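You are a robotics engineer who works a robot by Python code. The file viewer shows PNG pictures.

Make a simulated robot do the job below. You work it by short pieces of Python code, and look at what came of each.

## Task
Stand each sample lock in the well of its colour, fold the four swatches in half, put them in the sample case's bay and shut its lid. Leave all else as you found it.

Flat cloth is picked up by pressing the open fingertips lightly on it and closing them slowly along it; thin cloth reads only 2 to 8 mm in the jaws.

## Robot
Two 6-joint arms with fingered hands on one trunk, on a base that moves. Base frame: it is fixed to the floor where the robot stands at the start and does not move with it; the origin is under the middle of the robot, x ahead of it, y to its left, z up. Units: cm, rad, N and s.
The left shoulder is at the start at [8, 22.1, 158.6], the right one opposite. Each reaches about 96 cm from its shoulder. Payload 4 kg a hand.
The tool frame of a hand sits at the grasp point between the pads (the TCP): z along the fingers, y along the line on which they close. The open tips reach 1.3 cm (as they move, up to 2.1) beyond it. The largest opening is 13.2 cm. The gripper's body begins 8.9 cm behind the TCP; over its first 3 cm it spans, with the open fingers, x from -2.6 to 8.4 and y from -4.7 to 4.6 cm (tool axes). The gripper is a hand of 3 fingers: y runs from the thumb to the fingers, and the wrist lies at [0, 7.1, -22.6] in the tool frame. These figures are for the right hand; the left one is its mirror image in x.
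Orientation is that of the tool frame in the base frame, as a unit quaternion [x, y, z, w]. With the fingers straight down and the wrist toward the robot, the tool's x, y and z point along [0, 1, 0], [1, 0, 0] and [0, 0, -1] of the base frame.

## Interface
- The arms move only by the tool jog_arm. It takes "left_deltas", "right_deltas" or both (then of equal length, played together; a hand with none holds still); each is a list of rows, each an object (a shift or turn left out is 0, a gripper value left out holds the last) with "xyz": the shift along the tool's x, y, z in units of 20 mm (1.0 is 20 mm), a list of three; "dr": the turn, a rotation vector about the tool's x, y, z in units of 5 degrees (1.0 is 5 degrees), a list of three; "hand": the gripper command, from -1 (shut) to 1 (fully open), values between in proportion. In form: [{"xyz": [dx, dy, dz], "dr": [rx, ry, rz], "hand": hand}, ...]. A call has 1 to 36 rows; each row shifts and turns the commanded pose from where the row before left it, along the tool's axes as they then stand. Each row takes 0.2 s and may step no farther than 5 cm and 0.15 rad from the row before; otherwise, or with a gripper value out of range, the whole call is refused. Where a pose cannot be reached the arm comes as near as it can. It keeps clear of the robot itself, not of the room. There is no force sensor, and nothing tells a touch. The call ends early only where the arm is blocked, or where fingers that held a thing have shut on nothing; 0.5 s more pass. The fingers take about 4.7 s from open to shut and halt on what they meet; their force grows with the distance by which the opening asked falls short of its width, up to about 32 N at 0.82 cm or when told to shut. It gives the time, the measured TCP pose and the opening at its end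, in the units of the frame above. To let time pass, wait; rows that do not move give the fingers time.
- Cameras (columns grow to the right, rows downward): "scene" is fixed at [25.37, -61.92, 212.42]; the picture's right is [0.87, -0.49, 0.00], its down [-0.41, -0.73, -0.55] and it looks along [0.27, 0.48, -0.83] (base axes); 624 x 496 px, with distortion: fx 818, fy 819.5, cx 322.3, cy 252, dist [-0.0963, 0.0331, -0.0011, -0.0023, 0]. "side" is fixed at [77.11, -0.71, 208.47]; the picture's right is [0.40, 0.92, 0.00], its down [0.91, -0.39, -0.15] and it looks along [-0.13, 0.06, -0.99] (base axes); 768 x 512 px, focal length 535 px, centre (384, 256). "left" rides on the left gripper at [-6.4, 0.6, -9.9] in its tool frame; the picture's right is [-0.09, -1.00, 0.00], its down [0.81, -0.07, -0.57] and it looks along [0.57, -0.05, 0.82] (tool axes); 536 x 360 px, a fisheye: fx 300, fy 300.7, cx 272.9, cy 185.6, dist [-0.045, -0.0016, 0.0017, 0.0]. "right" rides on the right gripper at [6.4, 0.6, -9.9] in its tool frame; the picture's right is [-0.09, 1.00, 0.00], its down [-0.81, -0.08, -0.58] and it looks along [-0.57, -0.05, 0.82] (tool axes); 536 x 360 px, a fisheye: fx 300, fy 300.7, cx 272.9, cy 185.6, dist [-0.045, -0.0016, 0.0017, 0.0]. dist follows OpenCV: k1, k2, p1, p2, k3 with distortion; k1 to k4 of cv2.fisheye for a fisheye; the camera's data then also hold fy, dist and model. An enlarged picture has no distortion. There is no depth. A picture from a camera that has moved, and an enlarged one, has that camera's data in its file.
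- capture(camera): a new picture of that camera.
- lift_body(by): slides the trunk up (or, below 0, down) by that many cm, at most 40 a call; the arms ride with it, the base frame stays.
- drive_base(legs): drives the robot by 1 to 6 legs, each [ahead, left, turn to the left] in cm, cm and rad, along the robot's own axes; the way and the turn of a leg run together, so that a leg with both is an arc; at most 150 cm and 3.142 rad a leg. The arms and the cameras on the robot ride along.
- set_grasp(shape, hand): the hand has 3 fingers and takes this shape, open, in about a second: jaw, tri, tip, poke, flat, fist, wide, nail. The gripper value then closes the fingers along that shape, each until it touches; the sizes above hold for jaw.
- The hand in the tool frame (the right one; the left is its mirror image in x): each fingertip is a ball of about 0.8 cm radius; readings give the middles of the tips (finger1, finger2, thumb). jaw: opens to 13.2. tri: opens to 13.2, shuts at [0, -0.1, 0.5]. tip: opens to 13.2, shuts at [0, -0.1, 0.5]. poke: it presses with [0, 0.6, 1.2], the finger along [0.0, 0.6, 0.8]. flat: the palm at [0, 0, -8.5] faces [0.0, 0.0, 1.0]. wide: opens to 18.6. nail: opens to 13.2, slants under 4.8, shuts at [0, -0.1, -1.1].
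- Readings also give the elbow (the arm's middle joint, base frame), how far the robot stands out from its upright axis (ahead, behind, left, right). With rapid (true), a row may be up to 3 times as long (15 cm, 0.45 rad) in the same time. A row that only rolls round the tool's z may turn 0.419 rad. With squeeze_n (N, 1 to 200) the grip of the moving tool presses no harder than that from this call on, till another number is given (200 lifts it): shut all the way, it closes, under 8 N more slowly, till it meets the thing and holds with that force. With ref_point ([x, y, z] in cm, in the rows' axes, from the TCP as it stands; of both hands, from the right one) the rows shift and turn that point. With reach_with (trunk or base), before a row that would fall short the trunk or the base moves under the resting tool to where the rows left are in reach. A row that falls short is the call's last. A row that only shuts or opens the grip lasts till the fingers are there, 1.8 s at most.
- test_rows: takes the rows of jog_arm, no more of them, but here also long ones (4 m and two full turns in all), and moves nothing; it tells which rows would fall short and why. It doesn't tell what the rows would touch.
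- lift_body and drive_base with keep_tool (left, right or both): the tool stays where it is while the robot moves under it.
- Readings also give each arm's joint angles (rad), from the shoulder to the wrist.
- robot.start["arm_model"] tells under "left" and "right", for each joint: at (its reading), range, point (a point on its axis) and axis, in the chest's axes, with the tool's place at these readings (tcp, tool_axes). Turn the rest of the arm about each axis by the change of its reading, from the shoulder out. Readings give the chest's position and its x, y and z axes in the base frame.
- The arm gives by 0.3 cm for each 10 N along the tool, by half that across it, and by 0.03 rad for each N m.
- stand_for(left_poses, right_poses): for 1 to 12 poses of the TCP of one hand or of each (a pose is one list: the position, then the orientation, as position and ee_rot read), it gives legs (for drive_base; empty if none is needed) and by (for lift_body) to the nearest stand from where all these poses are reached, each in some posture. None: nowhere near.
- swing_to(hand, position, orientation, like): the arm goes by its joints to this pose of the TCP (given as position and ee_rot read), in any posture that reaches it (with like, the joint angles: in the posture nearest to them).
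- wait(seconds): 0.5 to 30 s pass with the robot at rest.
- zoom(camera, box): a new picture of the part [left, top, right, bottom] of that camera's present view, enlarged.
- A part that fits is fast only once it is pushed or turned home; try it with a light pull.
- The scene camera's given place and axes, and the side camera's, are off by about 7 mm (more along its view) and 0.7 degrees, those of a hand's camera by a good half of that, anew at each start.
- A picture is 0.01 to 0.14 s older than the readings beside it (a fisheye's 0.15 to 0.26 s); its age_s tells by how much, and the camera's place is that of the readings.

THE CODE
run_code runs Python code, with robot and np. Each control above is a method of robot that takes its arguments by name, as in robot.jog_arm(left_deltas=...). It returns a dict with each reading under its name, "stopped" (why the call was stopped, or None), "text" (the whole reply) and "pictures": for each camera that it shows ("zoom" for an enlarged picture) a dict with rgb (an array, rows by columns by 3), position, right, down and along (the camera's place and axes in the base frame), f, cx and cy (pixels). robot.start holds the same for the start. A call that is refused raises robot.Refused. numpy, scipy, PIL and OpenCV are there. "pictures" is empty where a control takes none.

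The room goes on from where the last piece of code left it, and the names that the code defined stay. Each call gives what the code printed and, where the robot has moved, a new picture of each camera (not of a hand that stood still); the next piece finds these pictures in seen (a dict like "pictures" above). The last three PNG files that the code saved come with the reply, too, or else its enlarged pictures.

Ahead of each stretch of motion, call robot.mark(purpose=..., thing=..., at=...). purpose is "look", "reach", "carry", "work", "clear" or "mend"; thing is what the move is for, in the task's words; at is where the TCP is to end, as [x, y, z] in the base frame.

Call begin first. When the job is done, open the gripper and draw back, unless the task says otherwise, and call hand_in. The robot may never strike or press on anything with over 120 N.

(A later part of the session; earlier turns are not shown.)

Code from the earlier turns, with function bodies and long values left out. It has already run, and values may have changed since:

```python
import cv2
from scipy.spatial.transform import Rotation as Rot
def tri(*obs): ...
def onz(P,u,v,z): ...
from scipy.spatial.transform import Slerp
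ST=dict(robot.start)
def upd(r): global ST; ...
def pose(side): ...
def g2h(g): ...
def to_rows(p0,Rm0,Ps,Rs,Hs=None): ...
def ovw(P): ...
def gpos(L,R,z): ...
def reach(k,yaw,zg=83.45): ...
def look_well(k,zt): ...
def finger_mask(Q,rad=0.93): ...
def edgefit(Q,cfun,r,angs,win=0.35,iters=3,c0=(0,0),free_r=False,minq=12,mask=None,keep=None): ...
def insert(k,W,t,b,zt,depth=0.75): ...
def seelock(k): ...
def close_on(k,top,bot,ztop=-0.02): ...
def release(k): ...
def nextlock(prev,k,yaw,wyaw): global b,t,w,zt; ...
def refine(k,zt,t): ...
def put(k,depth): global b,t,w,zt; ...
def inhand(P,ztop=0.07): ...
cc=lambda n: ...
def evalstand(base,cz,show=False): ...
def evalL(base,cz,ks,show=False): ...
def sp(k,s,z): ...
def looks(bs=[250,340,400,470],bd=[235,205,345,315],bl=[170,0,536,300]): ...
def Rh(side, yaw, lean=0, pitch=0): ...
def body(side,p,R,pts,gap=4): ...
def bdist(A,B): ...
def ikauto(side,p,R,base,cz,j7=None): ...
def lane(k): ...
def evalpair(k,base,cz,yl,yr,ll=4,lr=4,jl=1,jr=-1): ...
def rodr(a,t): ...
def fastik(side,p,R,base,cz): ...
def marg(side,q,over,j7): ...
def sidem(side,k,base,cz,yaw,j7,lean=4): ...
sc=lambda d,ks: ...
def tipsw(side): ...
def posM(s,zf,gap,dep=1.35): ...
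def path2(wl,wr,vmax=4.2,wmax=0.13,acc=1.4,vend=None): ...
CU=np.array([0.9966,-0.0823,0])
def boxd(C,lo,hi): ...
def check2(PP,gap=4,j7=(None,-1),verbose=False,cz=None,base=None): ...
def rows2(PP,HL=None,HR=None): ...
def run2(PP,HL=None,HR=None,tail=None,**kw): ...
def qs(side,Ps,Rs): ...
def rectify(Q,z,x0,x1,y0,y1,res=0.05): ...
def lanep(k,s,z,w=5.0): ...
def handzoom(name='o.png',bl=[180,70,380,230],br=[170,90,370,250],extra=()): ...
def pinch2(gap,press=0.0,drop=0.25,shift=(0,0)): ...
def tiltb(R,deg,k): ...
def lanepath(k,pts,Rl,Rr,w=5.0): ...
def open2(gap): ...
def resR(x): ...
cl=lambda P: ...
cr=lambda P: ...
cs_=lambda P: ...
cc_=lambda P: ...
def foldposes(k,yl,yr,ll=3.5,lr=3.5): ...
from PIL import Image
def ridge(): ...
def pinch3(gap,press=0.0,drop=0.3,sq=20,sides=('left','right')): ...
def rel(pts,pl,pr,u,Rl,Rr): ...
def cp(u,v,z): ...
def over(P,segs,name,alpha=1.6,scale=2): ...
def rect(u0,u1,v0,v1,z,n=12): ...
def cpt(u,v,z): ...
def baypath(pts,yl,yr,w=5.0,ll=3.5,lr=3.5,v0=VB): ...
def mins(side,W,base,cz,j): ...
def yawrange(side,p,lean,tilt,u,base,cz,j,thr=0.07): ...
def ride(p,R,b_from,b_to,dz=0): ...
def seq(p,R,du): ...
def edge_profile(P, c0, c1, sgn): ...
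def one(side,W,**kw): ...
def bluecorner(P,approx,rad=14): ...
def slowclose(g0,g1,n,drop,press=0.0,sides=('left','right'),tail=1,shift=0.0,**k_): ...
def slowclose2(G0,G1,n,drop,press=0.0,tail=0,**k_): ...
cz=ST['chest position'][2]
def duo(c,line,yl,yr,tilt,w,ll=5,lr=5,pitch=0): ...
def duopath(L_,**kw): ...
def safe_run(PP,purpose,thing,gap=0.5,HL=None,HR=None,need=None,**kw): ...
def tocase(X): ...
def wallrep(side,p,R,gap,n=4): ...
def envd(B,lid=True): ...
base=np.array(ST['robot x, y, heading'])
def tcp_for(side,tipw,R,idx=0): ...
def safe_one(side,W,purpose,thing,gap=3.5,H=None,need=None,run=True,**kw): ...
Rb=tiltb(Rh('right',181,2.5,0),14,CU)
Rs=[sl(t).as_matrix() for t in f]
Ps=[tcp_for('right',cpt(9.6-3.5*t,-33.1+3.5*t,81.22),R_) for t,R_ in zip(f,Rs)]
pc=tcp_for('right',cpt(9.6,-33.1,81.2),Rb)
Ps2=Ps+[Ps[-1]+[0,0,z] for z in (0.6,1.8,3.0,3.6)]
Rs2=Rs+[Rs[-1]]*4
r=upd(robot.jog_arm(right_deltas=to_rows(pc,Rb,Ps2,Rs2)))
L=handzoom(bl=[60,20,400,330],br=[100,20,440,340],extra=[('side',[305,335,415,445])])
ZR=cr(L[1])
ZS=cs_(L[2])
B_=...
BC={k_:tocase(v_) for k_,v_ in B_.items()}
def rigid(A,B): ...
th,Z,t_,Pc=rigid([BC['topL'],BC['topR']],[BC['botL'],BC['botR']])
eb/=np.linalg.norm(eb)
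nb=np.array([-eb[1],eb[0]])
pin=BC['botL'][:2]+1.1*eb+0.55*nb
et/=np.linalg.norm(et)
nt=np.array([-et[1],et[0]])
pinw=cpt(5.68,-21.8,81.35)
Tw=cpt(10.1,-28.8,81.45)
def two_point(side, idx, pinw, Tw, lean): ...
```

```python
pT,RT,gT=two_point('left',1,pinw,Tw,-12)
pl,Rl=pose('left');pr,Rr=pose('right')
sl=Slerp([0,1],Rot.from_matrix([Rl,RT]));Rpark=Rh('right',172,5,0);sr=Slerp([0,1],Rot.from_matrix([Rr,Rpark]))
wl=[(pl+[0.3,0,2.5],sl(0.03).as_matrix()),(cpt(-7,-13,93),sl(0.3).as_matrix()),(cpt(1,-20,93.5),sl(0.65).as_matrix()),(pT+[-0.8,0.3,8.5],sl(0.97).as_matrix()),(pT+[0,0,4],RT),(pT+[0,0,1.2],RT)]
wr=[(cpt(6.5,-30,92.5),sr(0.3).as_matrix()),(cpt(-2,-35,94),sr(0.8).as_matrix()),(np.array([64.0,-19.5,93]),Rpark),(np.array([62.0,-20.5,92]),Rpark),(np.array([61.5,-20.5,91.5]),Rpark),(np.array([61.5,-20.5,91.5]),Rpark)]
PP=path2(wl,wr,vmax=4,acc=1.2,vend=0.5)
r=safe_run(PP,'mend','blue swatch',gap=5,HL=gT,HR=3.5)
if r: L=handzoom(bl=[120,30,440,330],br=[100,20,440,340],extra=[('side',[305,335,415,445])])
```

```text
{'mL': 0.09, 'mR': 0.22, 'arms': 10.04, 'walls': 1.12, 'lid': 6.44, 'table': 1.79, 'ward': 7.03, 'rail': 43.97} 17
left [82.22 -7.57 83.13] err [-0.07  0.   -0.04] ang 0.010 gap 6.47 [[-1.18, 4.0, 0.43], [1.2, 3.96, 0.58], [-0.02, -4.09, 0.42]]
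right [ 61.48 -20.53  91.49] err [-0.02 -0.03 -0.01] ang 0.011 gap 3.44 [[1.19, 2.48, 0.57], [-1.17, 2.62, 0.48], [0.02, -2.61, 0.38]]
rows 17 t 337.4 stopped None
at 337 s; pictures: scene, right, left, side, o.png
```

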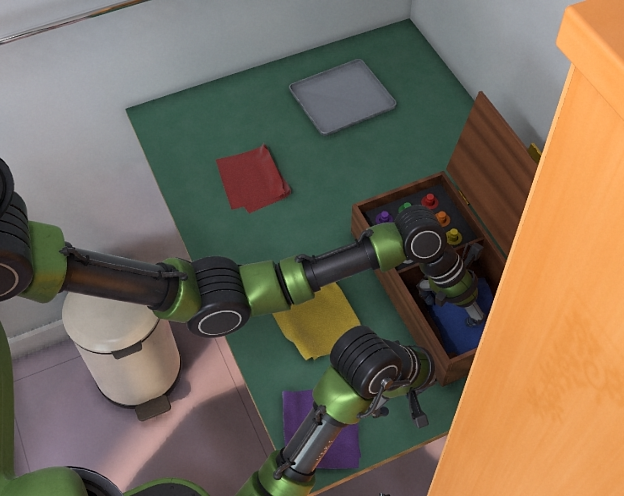

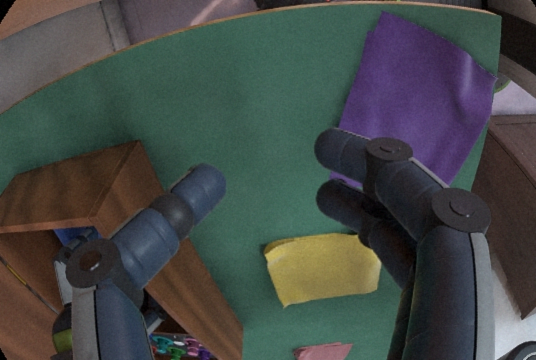

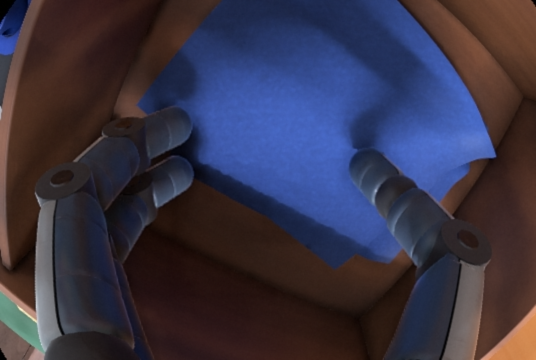

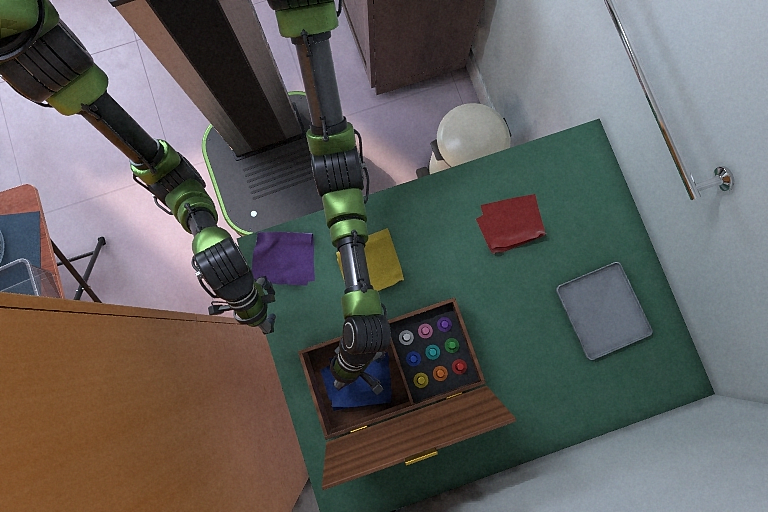

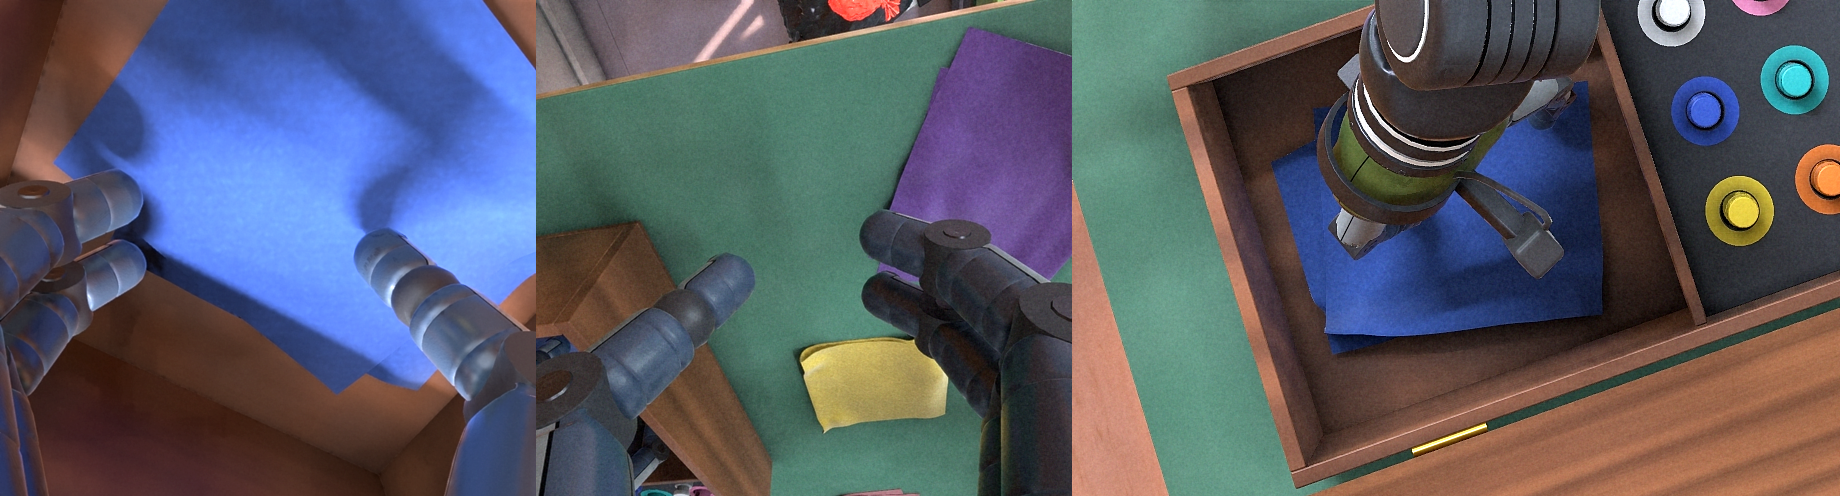

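```python
z_=robot.zoom(camera='left',box=[120,90,280,250])['pictures']['zoom'];P_=cl(z_)
def line(a,b,z,n=14): return [cpt(*(np.array(a[:2])+(np.array(b[:2])-np.array(a[:2]))*t),z) for t in np.linspace(0,1,n)]
over(P_,[(line(BC['topL'],BC['topR'],80.6,30),(255,255,0)),(line(BC['botL'],BC['botR'],80.5,30),(0,255,0)),([cpt(5.68,-21.8,80.5)],(255,0,0))],'o.png',alpha=2.6,scale=2)
print([tocase(x) for x in tipsw('left')])
```

```text
[array([  7.73, -20.91,  83.06]), array([  5.64, -21.88,  82.44]), array([ 10.03, -28.73,  82.6 ])]
at 337 s; pictures: o.png
```

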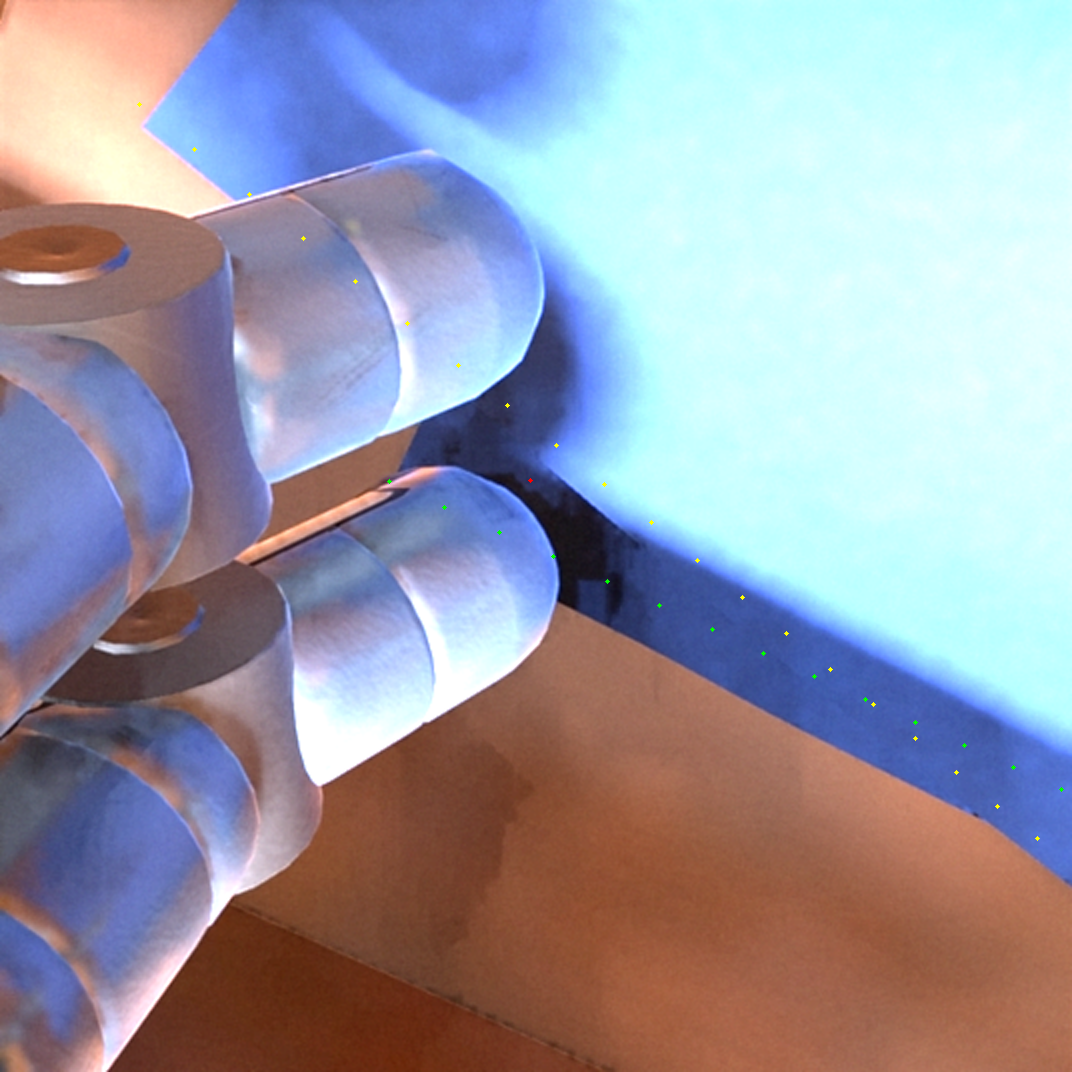

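```python
pl,Rl=pose('left')
p1=pT-0.1*CU+[0,0,-0.2];E=(Tw-pinw)*[1,1,0];E/=np.linalg.norm(E)
Ps=[p1+[0,0,0.7],p1+[0,0,0.15],p1,p1];H=[None]*4
n=6
for t in np.arange(1,n+1)/n: Ps.append(p1+E*0.92*t+[0,0,-0.04*t]);H.append(g2h(gT+1.84*t))
robot.mark(purpose="mend",thing="blue swatch",at=[float(x) for x in Ps[-1]])
r=upd(robot.jog_arm(left_deltas=to_rows(pl,Rl,Ps,[RT]*len(Ps),H)));print(pose('left')[0]-Ps[-1],ST['left_finger_gap'],r['stopped'],[tocase(x) for x in tipsw('left')])
L=handzoom(bl=[110,20,490,330],br=[100,20,440,340],extra=[('side',[305,335,415,445])])
```

```text
[0.1  0.11 0.33] 8.72 None [array([  7.94, -20.8 ,  81.97]), array([  5.64, -21.35,  81.46]), array([ 11.15, -30.57,  81.56])]
at 340 s; pictures: scene, left, side, o.png
```

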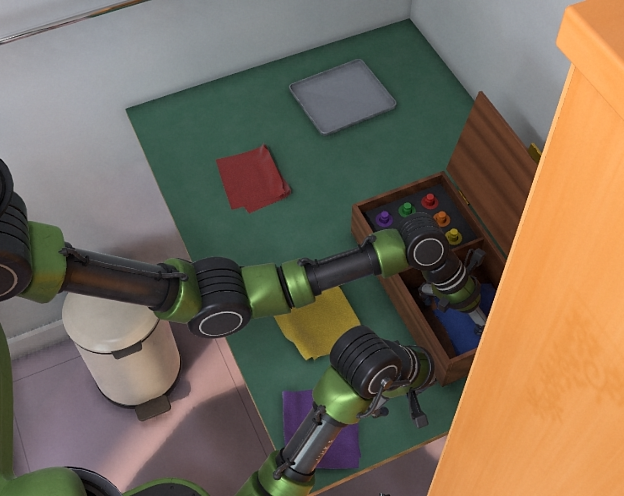

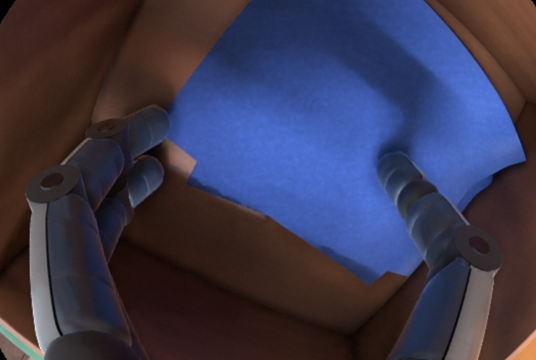

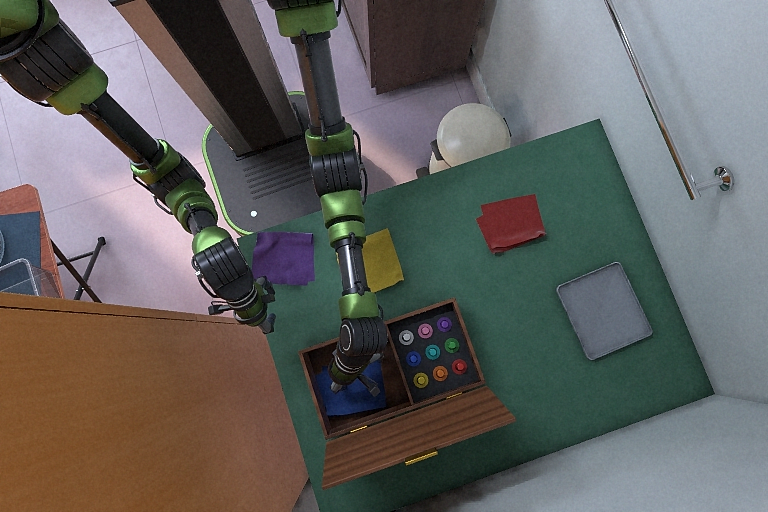

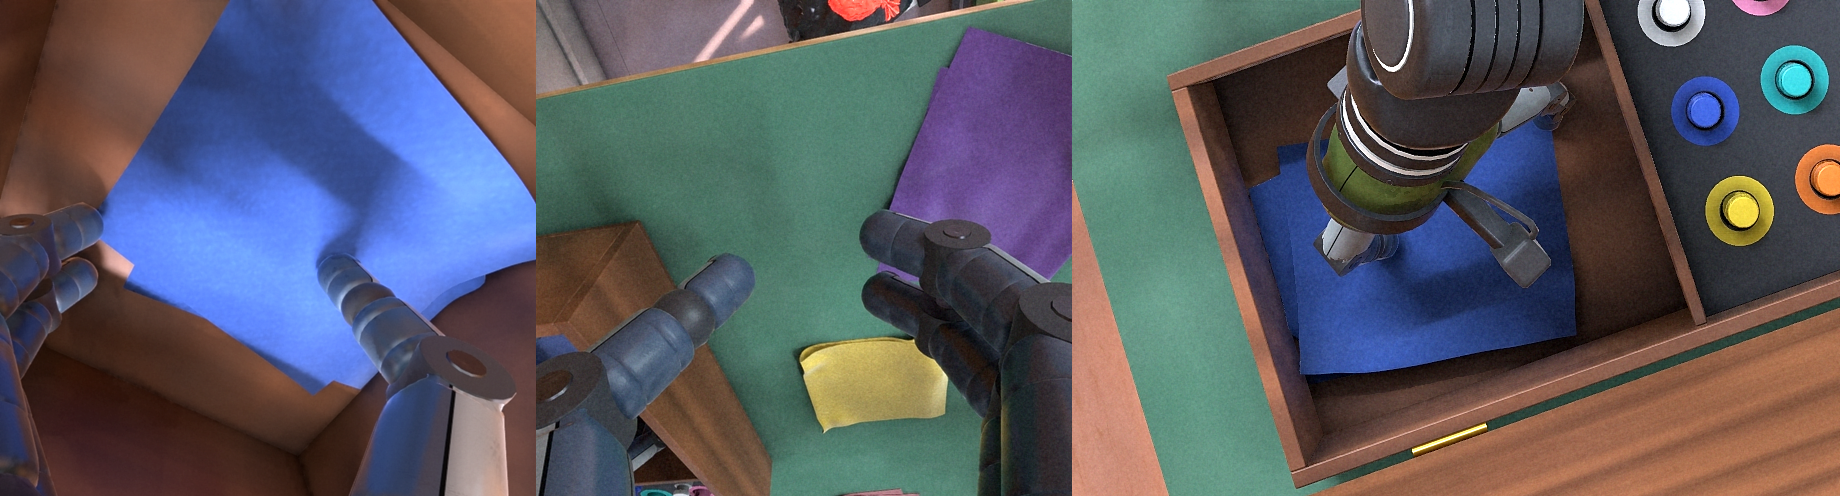

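```python
PL=cl(seen['left']);ZS=cs_(L[2]);ZL=cl(L[0])
B2_={'botR':onz(ZS,1249-1072,190,80.6),'topR':onz(ZS,1279-1072,146,80.55),'topR2':onz(ZL,318,394,80.55),'botL':onz(ZL,125,290,80.5),'crL':onz(ZS,1576-1072,335,81.5),'crR':onz(ZS,1302-1072,374,82.5)}
for k_,v_ in B2_.items(): print(k_,tocase(v_))
z_=robot.zoom(camera='left',box=[120,60,420,330])['pictures']['zoom']
Image.fromarray(cv2.resize(cv2.convertScaleAbs(z_['rgb'],alpha=2.0),None,fx=1.8,fy=1.8,interpolation=cv2.INTER_CUBIC)).save('o.png')
```

```text
botR [  6.68 -36.05  80.6 ]
topR [  5.09 -33.97  80.55]
topR2 [  4.97 -34.65  80.55]
botL [  5.39 -23.1   80.5 ]
crL [ 18.55 -22.65  81.5 ]
crR [ 15.9  -35.98  82.5 ]
at 340 s; pictures: o.png
```

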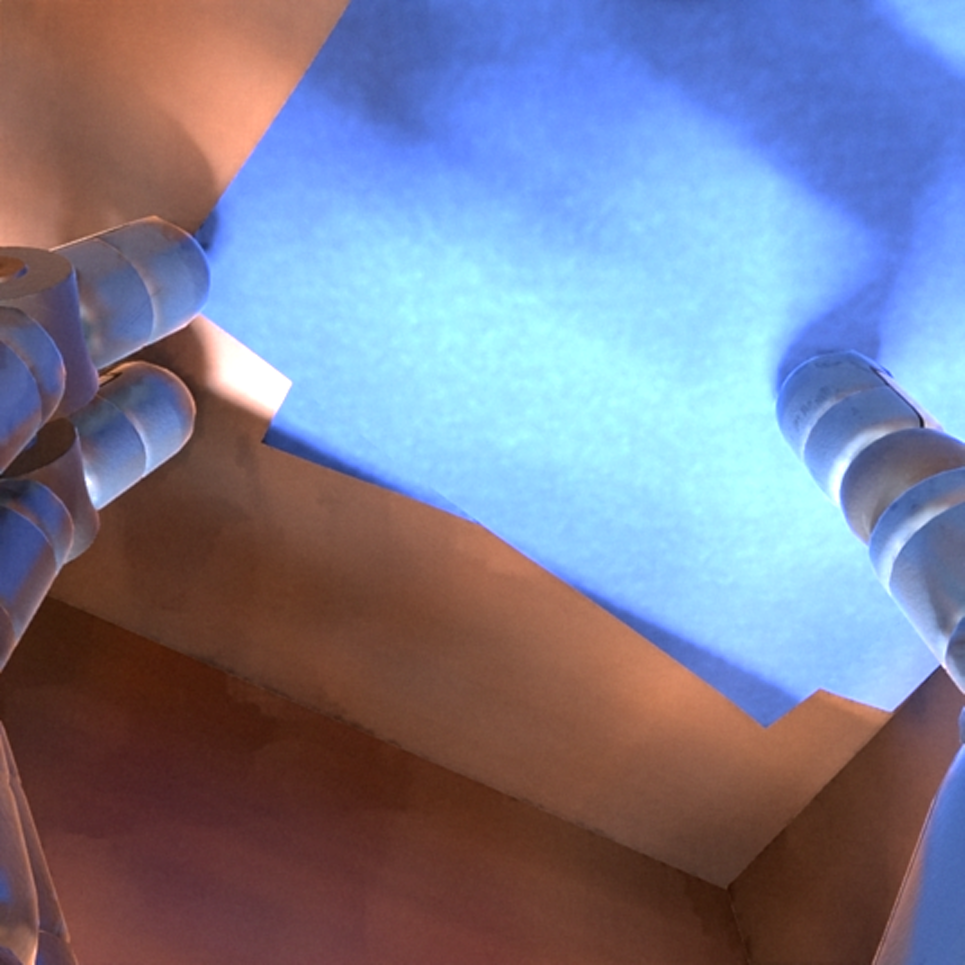

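```python
def tp_path(side,idx,keys,lean):
    out=[two_point(side,idx,a,b,lean) for a,b in keys];return [o[0] for o in out],[o[1] for o in out],[g2h(o[2]) for o in out]
pcmd=p1+E*0.92+[0,0,-0.04]
F0=cpt(5.6,-21.5,81.2);T0=cpt(11.1,-30.45,81.27);F1=cpt(5.5,-22.6,82.2);T1=cpt(10.2,-28.2,81.3)
keys=[(F0+[0,0,0.5],T0),(F0+[0,0,1.0],T0)]+[((F0+[0,0,1.0])+(F1-F0-[0,0,1.0])*t,T0+(T1-T0)*t) for t in np.arange(1,8)/7]
Ps,Rs,H=tp_path('left',1,keys,-12);print([round((h+1)*6.6,2) for h in H],Ps[0]-pcmd,wallrep('left',Ps[-1],Rs[-1],5.6,2),wallrep('left',Ps[1],Rs[1],8.7,2))
H[0]=H[1]=None
robot.mark(purpose="mend",thing="blue swatch",at=[float(x) for x in Ps[-1]])
r=upd(robot.jog_arm(left_deltas=to_rows(pcmd,RT,Ps,Rs,H)));print(pose('left')[0]-Ps[-1],ST['left_finger_gap'],r['stopped'],[tocase(x) for x in tipsw('left')])
pcmd,Rcmd=Ps[-1],Rs[-1]
z_=robot.zoom(camera='left',box=[100,50,420,330])['pictures']['zoom'];zs=robot.zoom(camera='side',box=[305,335,415,445])['pictures']['zoom']
Image.fromarray(cv2.resize(cv2.convertScaleAbs(z_['rgb'],alpha=2.0),None,fx=2,fy=2,interpolation=cv2.INTER_CUBIC)).save('o.png');Image.fromarray(cv2.convertScaleAbs(zs['rgb'],alpha=2.2)).save('a.png')
```

```text
[8.75, 8.78, 8.31, 7.84, 7.38, 6.92, 6.47, 6.02, 5.57] [0.08 0.08 0.32] [(2.15, 'near', 'fb_mid'), (2.73, 'near', 'fb_base')] [(2.02, 'div', 'fa_dist'), (2.52, 'div', 'fa_mid')]
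[ 0.6  -0.54  0.24] 8.42 stopped in row 3 (left hand): the held thing left the tool; the commanded pose is now the measured one [array([  8.01, -20.76,  82.84]), array([  5.88, -21.61,  82.35]), array([ 11.26, -30.36,  81.59])]
at 341 s; pictures: scene, left, side, o.png, a.png
```

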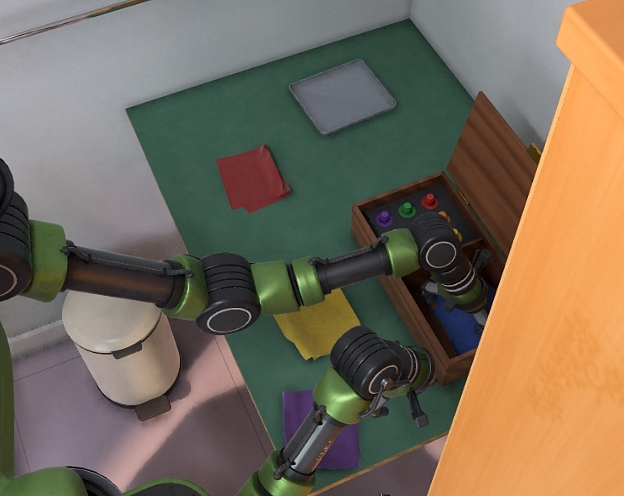

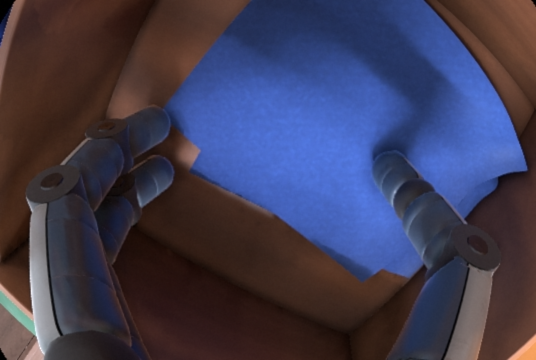

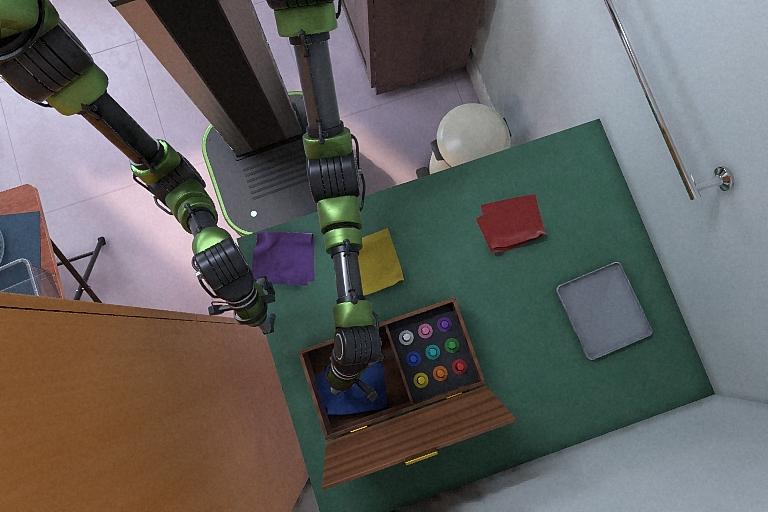

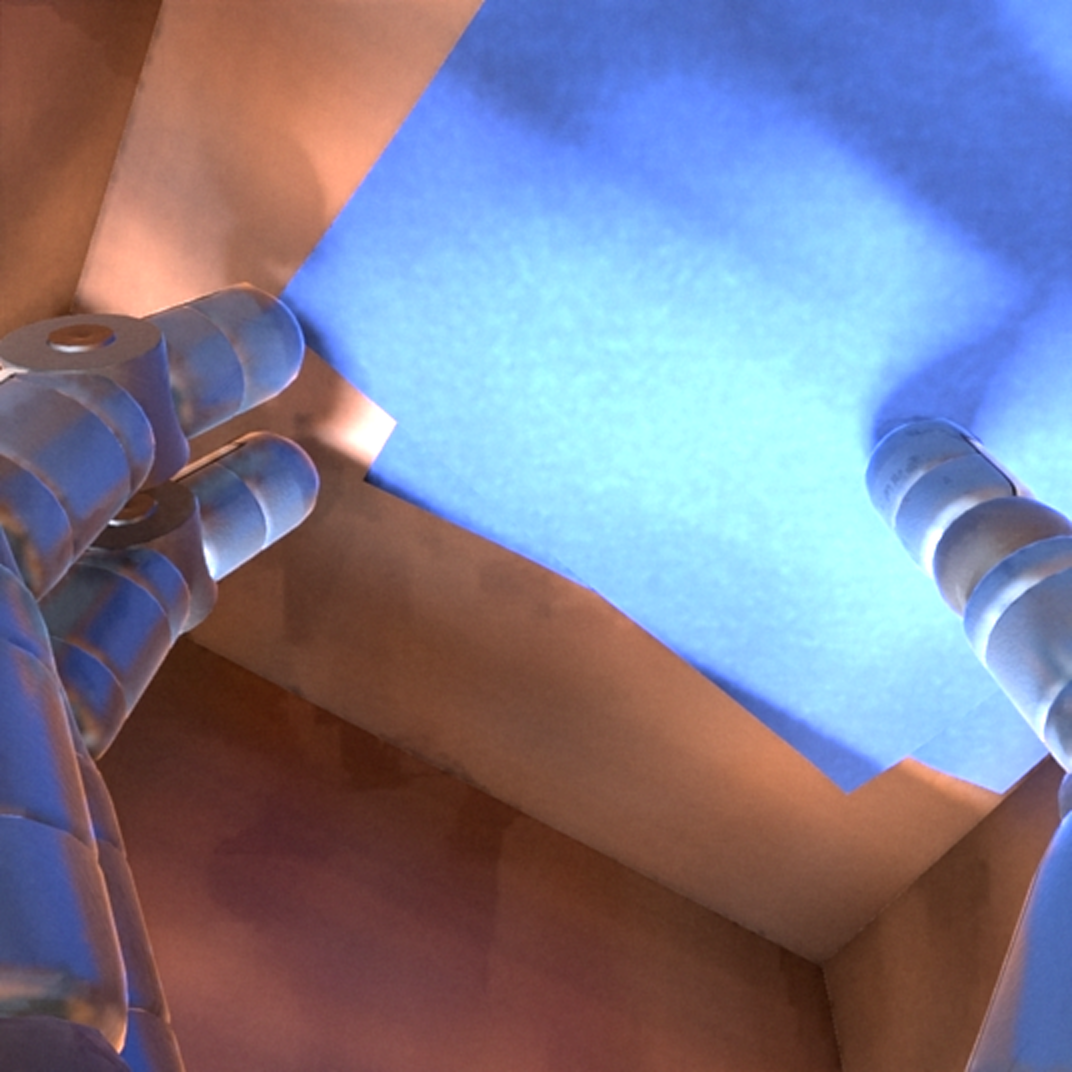

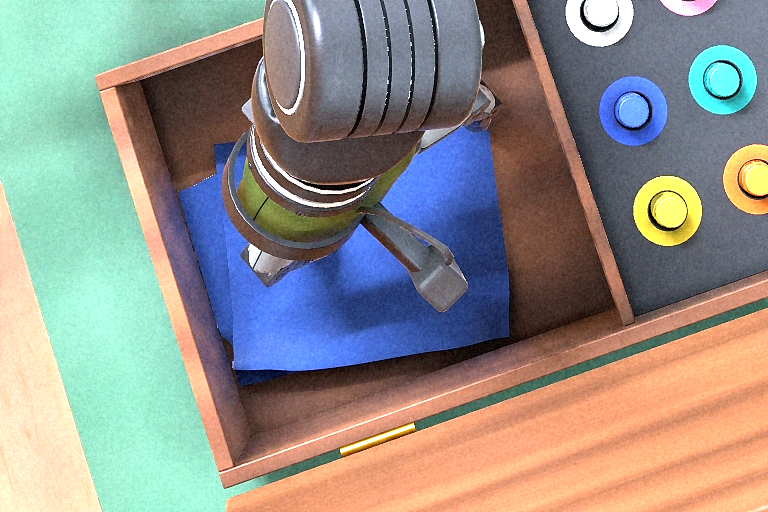

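```python
pl,Rl=pose('left');F0=cpt(5.85,-21.6,82.2);T0=cpt(11.2,-30.35,81.3)
keys=[(F0,T0)]+[(F0+(F1-F0)*t,T0+(T1-T0)*t) for t in np.arange(1,6)/5]
Ps,Rs,H=tp_path('left',1,keys,-12);H=[None]+[H[-1]]*5
r=upd(robot.jog_arm(left_deltas=to_rows(pl,Rl,Ps,Rs,H)));print(pose('left')[0]-Ps[-1],ST['left_finger_gap'],r['stopped'],[tocase(x) for x in tipsw('left')])
pcmd,Rcmd=Ps[-1],Rs[-1]
z_=robot.zoom(camera='left',box=[100,50,420,330])['pictures']['zoom'];zs=robot.zoom(camera='side',box=[305,335,415,445])['pictures']['zoom']
Image.fromarray(cv2.resize(cv2.convertScaleAbs(z_['rgb'],alpha=2.0),None,fx=2,fy=2,interpolation=cv2.INTER_CUBIC)).save('o.png');Image.fromarray(cv2.convertScaleAbs(zs['rgb'],alpha=2.2)).save('a.png')
```

```text
[0.02 0.   0.27] 5.23 None [array([  7.61, -21.51,  82.88]), array([  5.55, -22.67,  82.45]), array([ 10.08, -27.98,  81.67])]
at 343 s; pictures: scene, left, side, o.png, a.png
```

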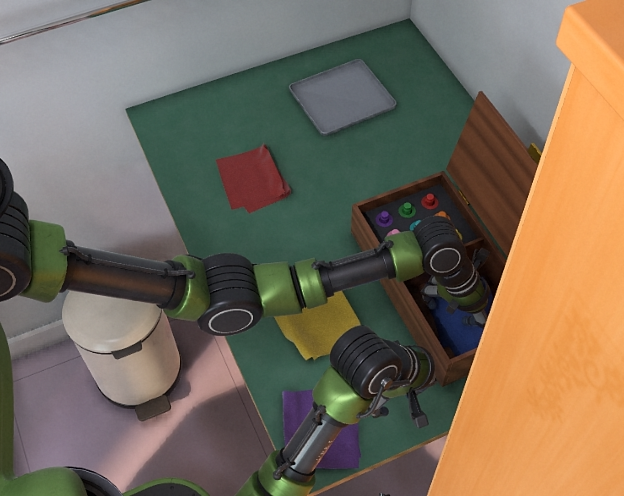

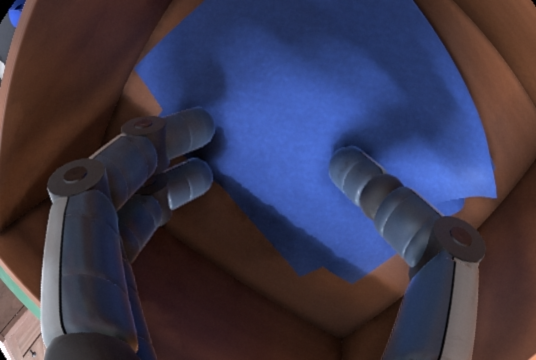

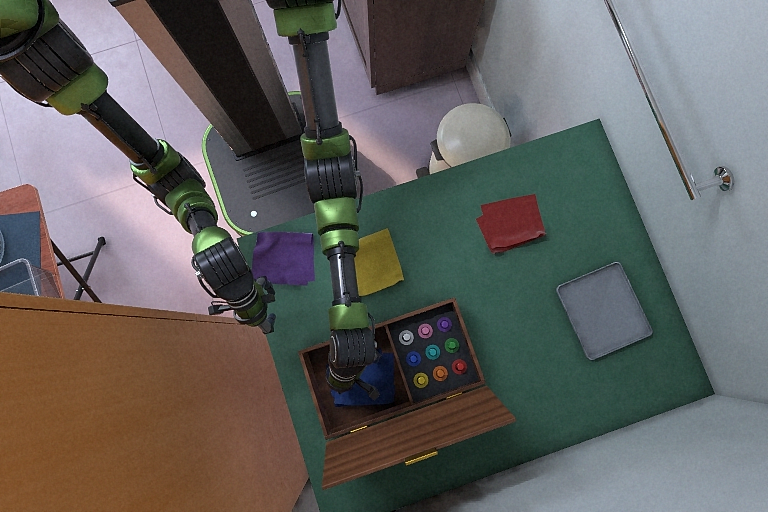

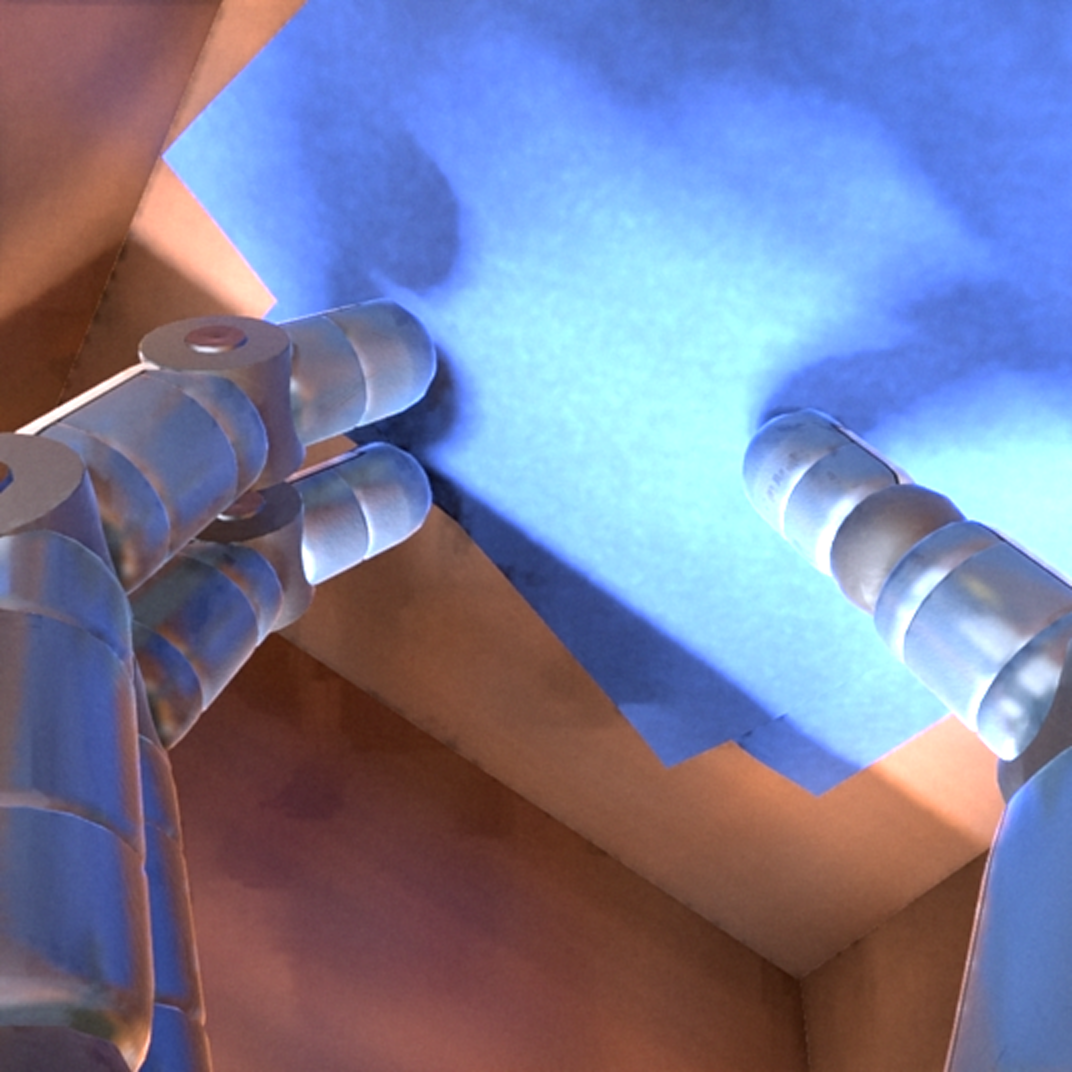

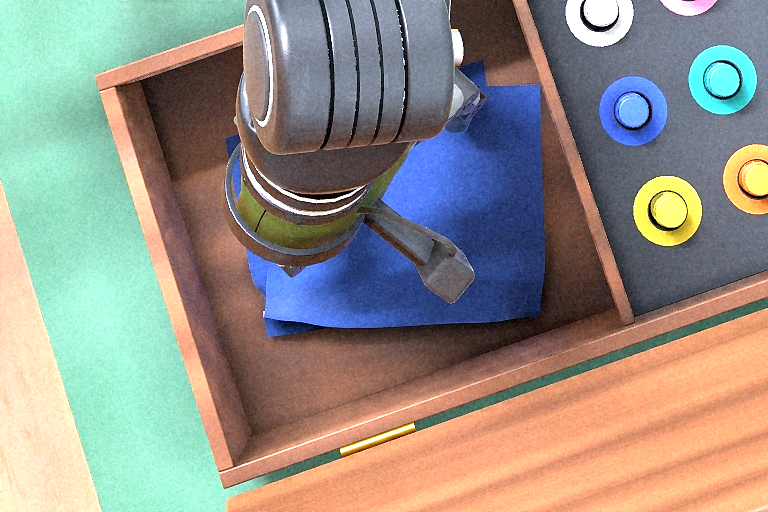

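```python
P_=cl(z_);f2=lambda x,y,z=80.55:tocase(onz(P_,(x+.5)/2-.5,(y+.5)/2-.5,z))
BC={'topL':f2(162,157),'notch':f2(276,302),'cross':f2(460,525),'topR':f2(668,766),'botR':f2(817,796,80.5),'botEdge':f2(342,435,80.5)}
ZS=cs_(zs);BC['botL_s']=tocase(onz(ZS,483,60,80.5));BC['topL_s']=tocase(onz(ZS,540,85,80.55));BC['crL']=tocase(onz(ZS,542,317,81.5));BC['crR']=tocase(onz(ZS,267,319,82.5))
BC['botL']=BC['botL_s']+BC['topL']-BC['topL_s']
for k_,v_ in BC.items(): print(k_,v_)
th,Z,t_,Pc=rigid([BC['topL'],BC['topR']],[BC['botL'],BC['botR']]);print(np.degrees(th),Pc,np.linalg.norm(BC['topL']-BC['botL']),np.linalg.norm(BC['topR']-BC['botR']))
T=np.array([10.15,-28.1]);print('need',Z@T+t_-T)
```

```text
topL [  7.28 -16.96  80.55]
notch [  6.41 -19.54  80.55]
cross [  4.97 -24.23  80.55]
topR [  3.21 -30.5   80.55]
botR [  4.64 -33.19  80.5 ]
botEdge [  5.03 -21.59  80.5 ]
botL_s [  5.46 -19.37  80.5 ]
topL_s [  7.57 -17.02  80.55]
crL [ 18.33 -20.58  81.5 ]
crR [ 13.97 -33.45  82.5 ]
botL [  5.17 -19.31  80.5 ]
14.54355198981473 [ 14.95 -26.32] 3.1586547769580626 3.046883653833862
need [ 0.6  -1.15]
at 343 s; pictures: none, as the robot has not moved
```

```python
Fa=cpt(5.5,-22.6,82.2);Fb=cpt(6.0,-20.6,82.0);Tt=cpt(10.2,-28.2,81.35)
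keys=[(Fa+(Fb-Fa)*t,Tt) for t in (0.25,0.5,0.75,1.0)]+[(Fb+[0,0,dz],Tt) for dz in (-0.35,-0.7,-0.87,-0.87)]
E=(Tt-Fb)*[1,1,0];E/=np.linalg.norm(E);Fc=Fb+[0,0,-0.87]
keys+=[(Fc,Tt+E*1.3*t) for t in (0.25,0.5,0.75,1.0)]
Ps,Rs,H=tp_path('left',1,keys,-12);print([round((h+1)*6.6,2) for h in H],wallrep('left',Ps[-1],Rs[-1],8,2),wallrep('left',Ps[4],Rs[4],6.9,2))
for i in (4,5,6,7): H[i]=None
if min(wallrep('left',Ps[-1],Rs[-1],8,1)[0][0],wallrep('left',Ps[4],Rs[4],6.9,1)[0][0])>0.3:
    robot.mark(purpose="mend",thing="blue swatch",at=[float(x) for x in Ps[-1]])
    r=upd(robot.jog_arm(left_deltas=to_rows(pcmd,Rcmd,Ps,Rs,H)));print(pose('left')[0]-Ps[-1],ST['left_finger_gap'],r['stopped'],[tocase(x) for x in tipsw('left')])
    pcmd,Rcmd=Ps[-1],Rs[-1]
    z_=robot.zoom(camera='left',box=[100,50,420,330])['pictures']['zoom'];zs=robot.zoom(camera='side',box=[305,335,415,445])['pictures']['zoom']
    Image.fromarray(cv2.resize(cv2.convertScaleAbs(z_['rgb'],alpha=1.7),None,fx=2,fy=2,interpolation=cv2.INTER_CUBIC)).save('o.png');Image.fromarray(cv2.convertScaleAbs(zs['rgb'],alpha=2.2)).save('a.png')
```

```text
[5.87, 6.21, 6.56, 6.93, 6.91, 6.9, 6.9, 6.9, 7.23, 7.56, 7.89, 8.21] [(0.98, 'div', 'fa_dist'), (1.04, 'div', 'fa_mid')] [(0.94, 'div', 'fa_dist'), (0.95, 'div', 'fa_mid')]
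[ 0.02 -0.11  0.32] 8.39 None [array([  8.2 , -19.84,  82.07]), array([  5.94, -20.62,  81.49]), array([ 10.9 , -29.52,  81.62])]
at 346 s; pictures: scene, left, side, o.png, a.png
```

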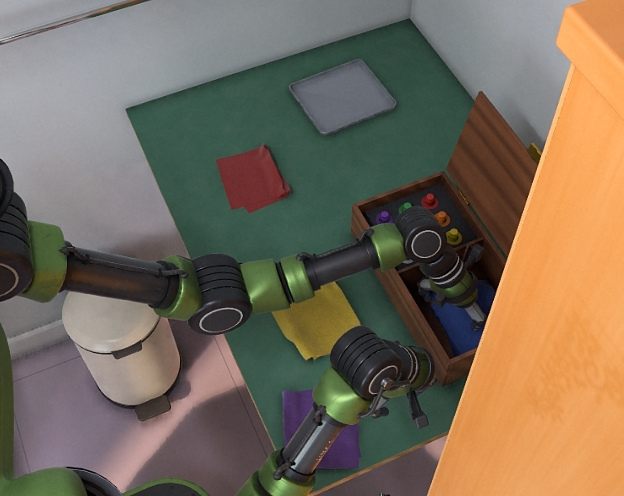

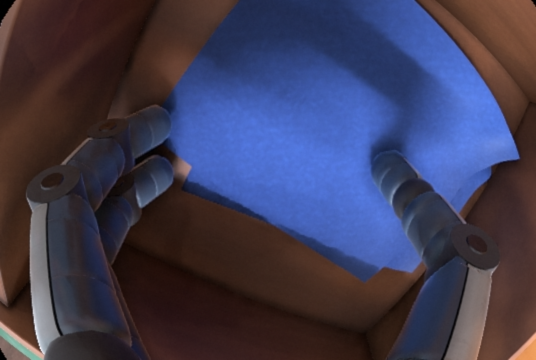

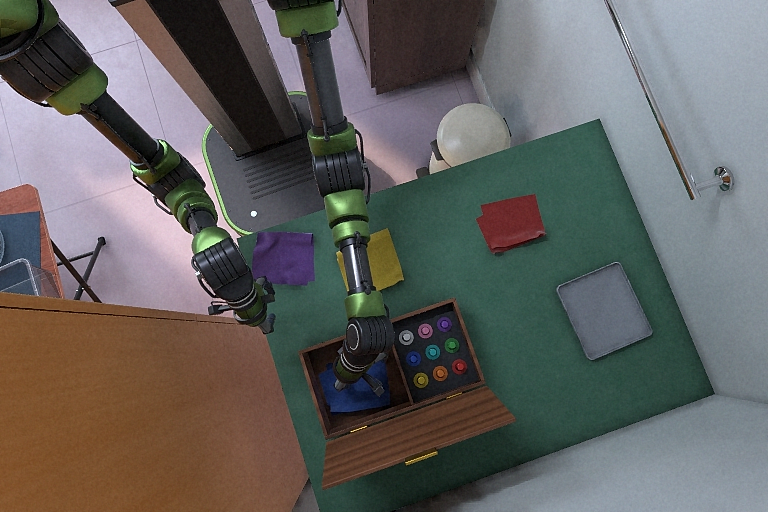

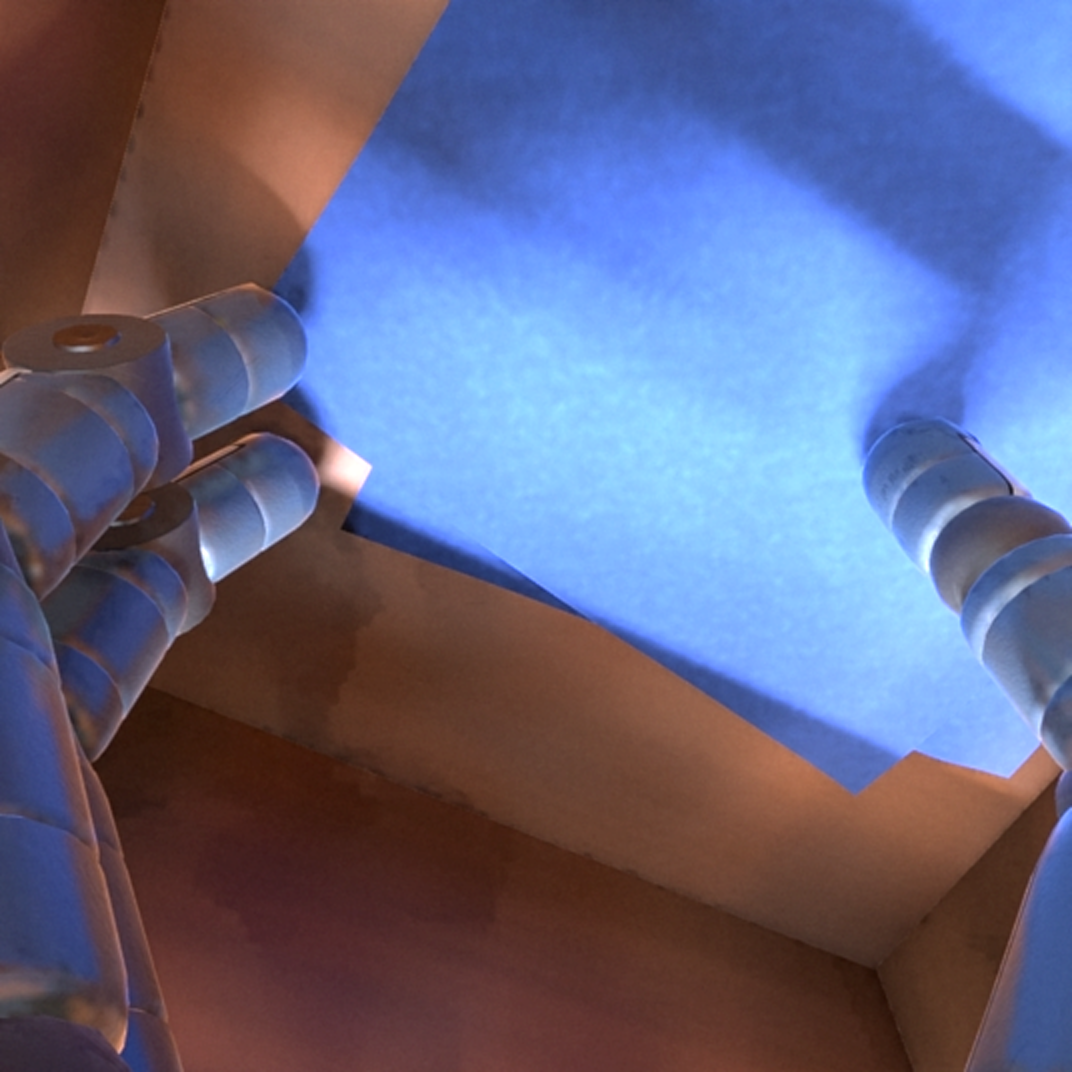

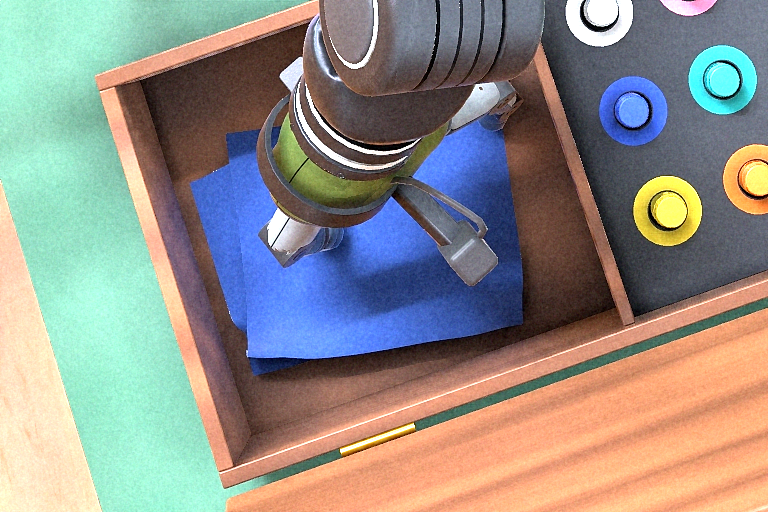

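```python
pl,Rl=pose('left')
Rred=tiltb(Rh('left',170,0,0),-12,np.array([1,-0.1,0]));sl=Slerp([0,1],Rot.from_matrix([Rl,Rred]))
W=[(pl+[0,0,3],Rl),(pl+[-1,0.5,10.5],sl(0.05).as_matrix()),(cpt(-3,-13,95),sl(0.3).as_matrix()),(np.array([66.5,18,92.5]),sl(0.7).as_matrix()),(np.array([64.0,34.3,86.0]),Rred)]
PP=one('left',W,vmax=4.2,acc=1.2,vend=0.9);n=len(PP[0][0])
r=safe_one('left',W,'mend','red swatch',gap=6,H=[None]*3+[g2h(3.6)]*(n-3),vmax=4.2,acc=1.2,vend=0.9)
if r:
    za=robot.zoom(camera='left',box=[90,0,420,300])['pictures']['zoom'];zb=robot.zoom(camera='side',box=[305,335,415,445])['pictures']['zoom']
    Image.fromarray(np.hstack([cv2.convertScaleAbs(x['rgb'][:512],alpha=1.8) for x in (za,zb)])).save('o.png')
```

```text
{'mL': 0.2, 'mR': 0.24, 'arms': 13.11, 'walls': 1.55, 'lid': 6.52, 'table': 1.39, 'ward': 6.91, 'rail': 20.55} 19
left [63.92 34.36 85.41] err [-0.08  0.06 -0.59] gap 3.57 [[-1.18, 2.66, 0.5], [1.18, 2.62, 0.61], [0.02, -2.63, 0.42]] t 351.2 None
at 351 s; pictures: scene, left, side, o.png
```

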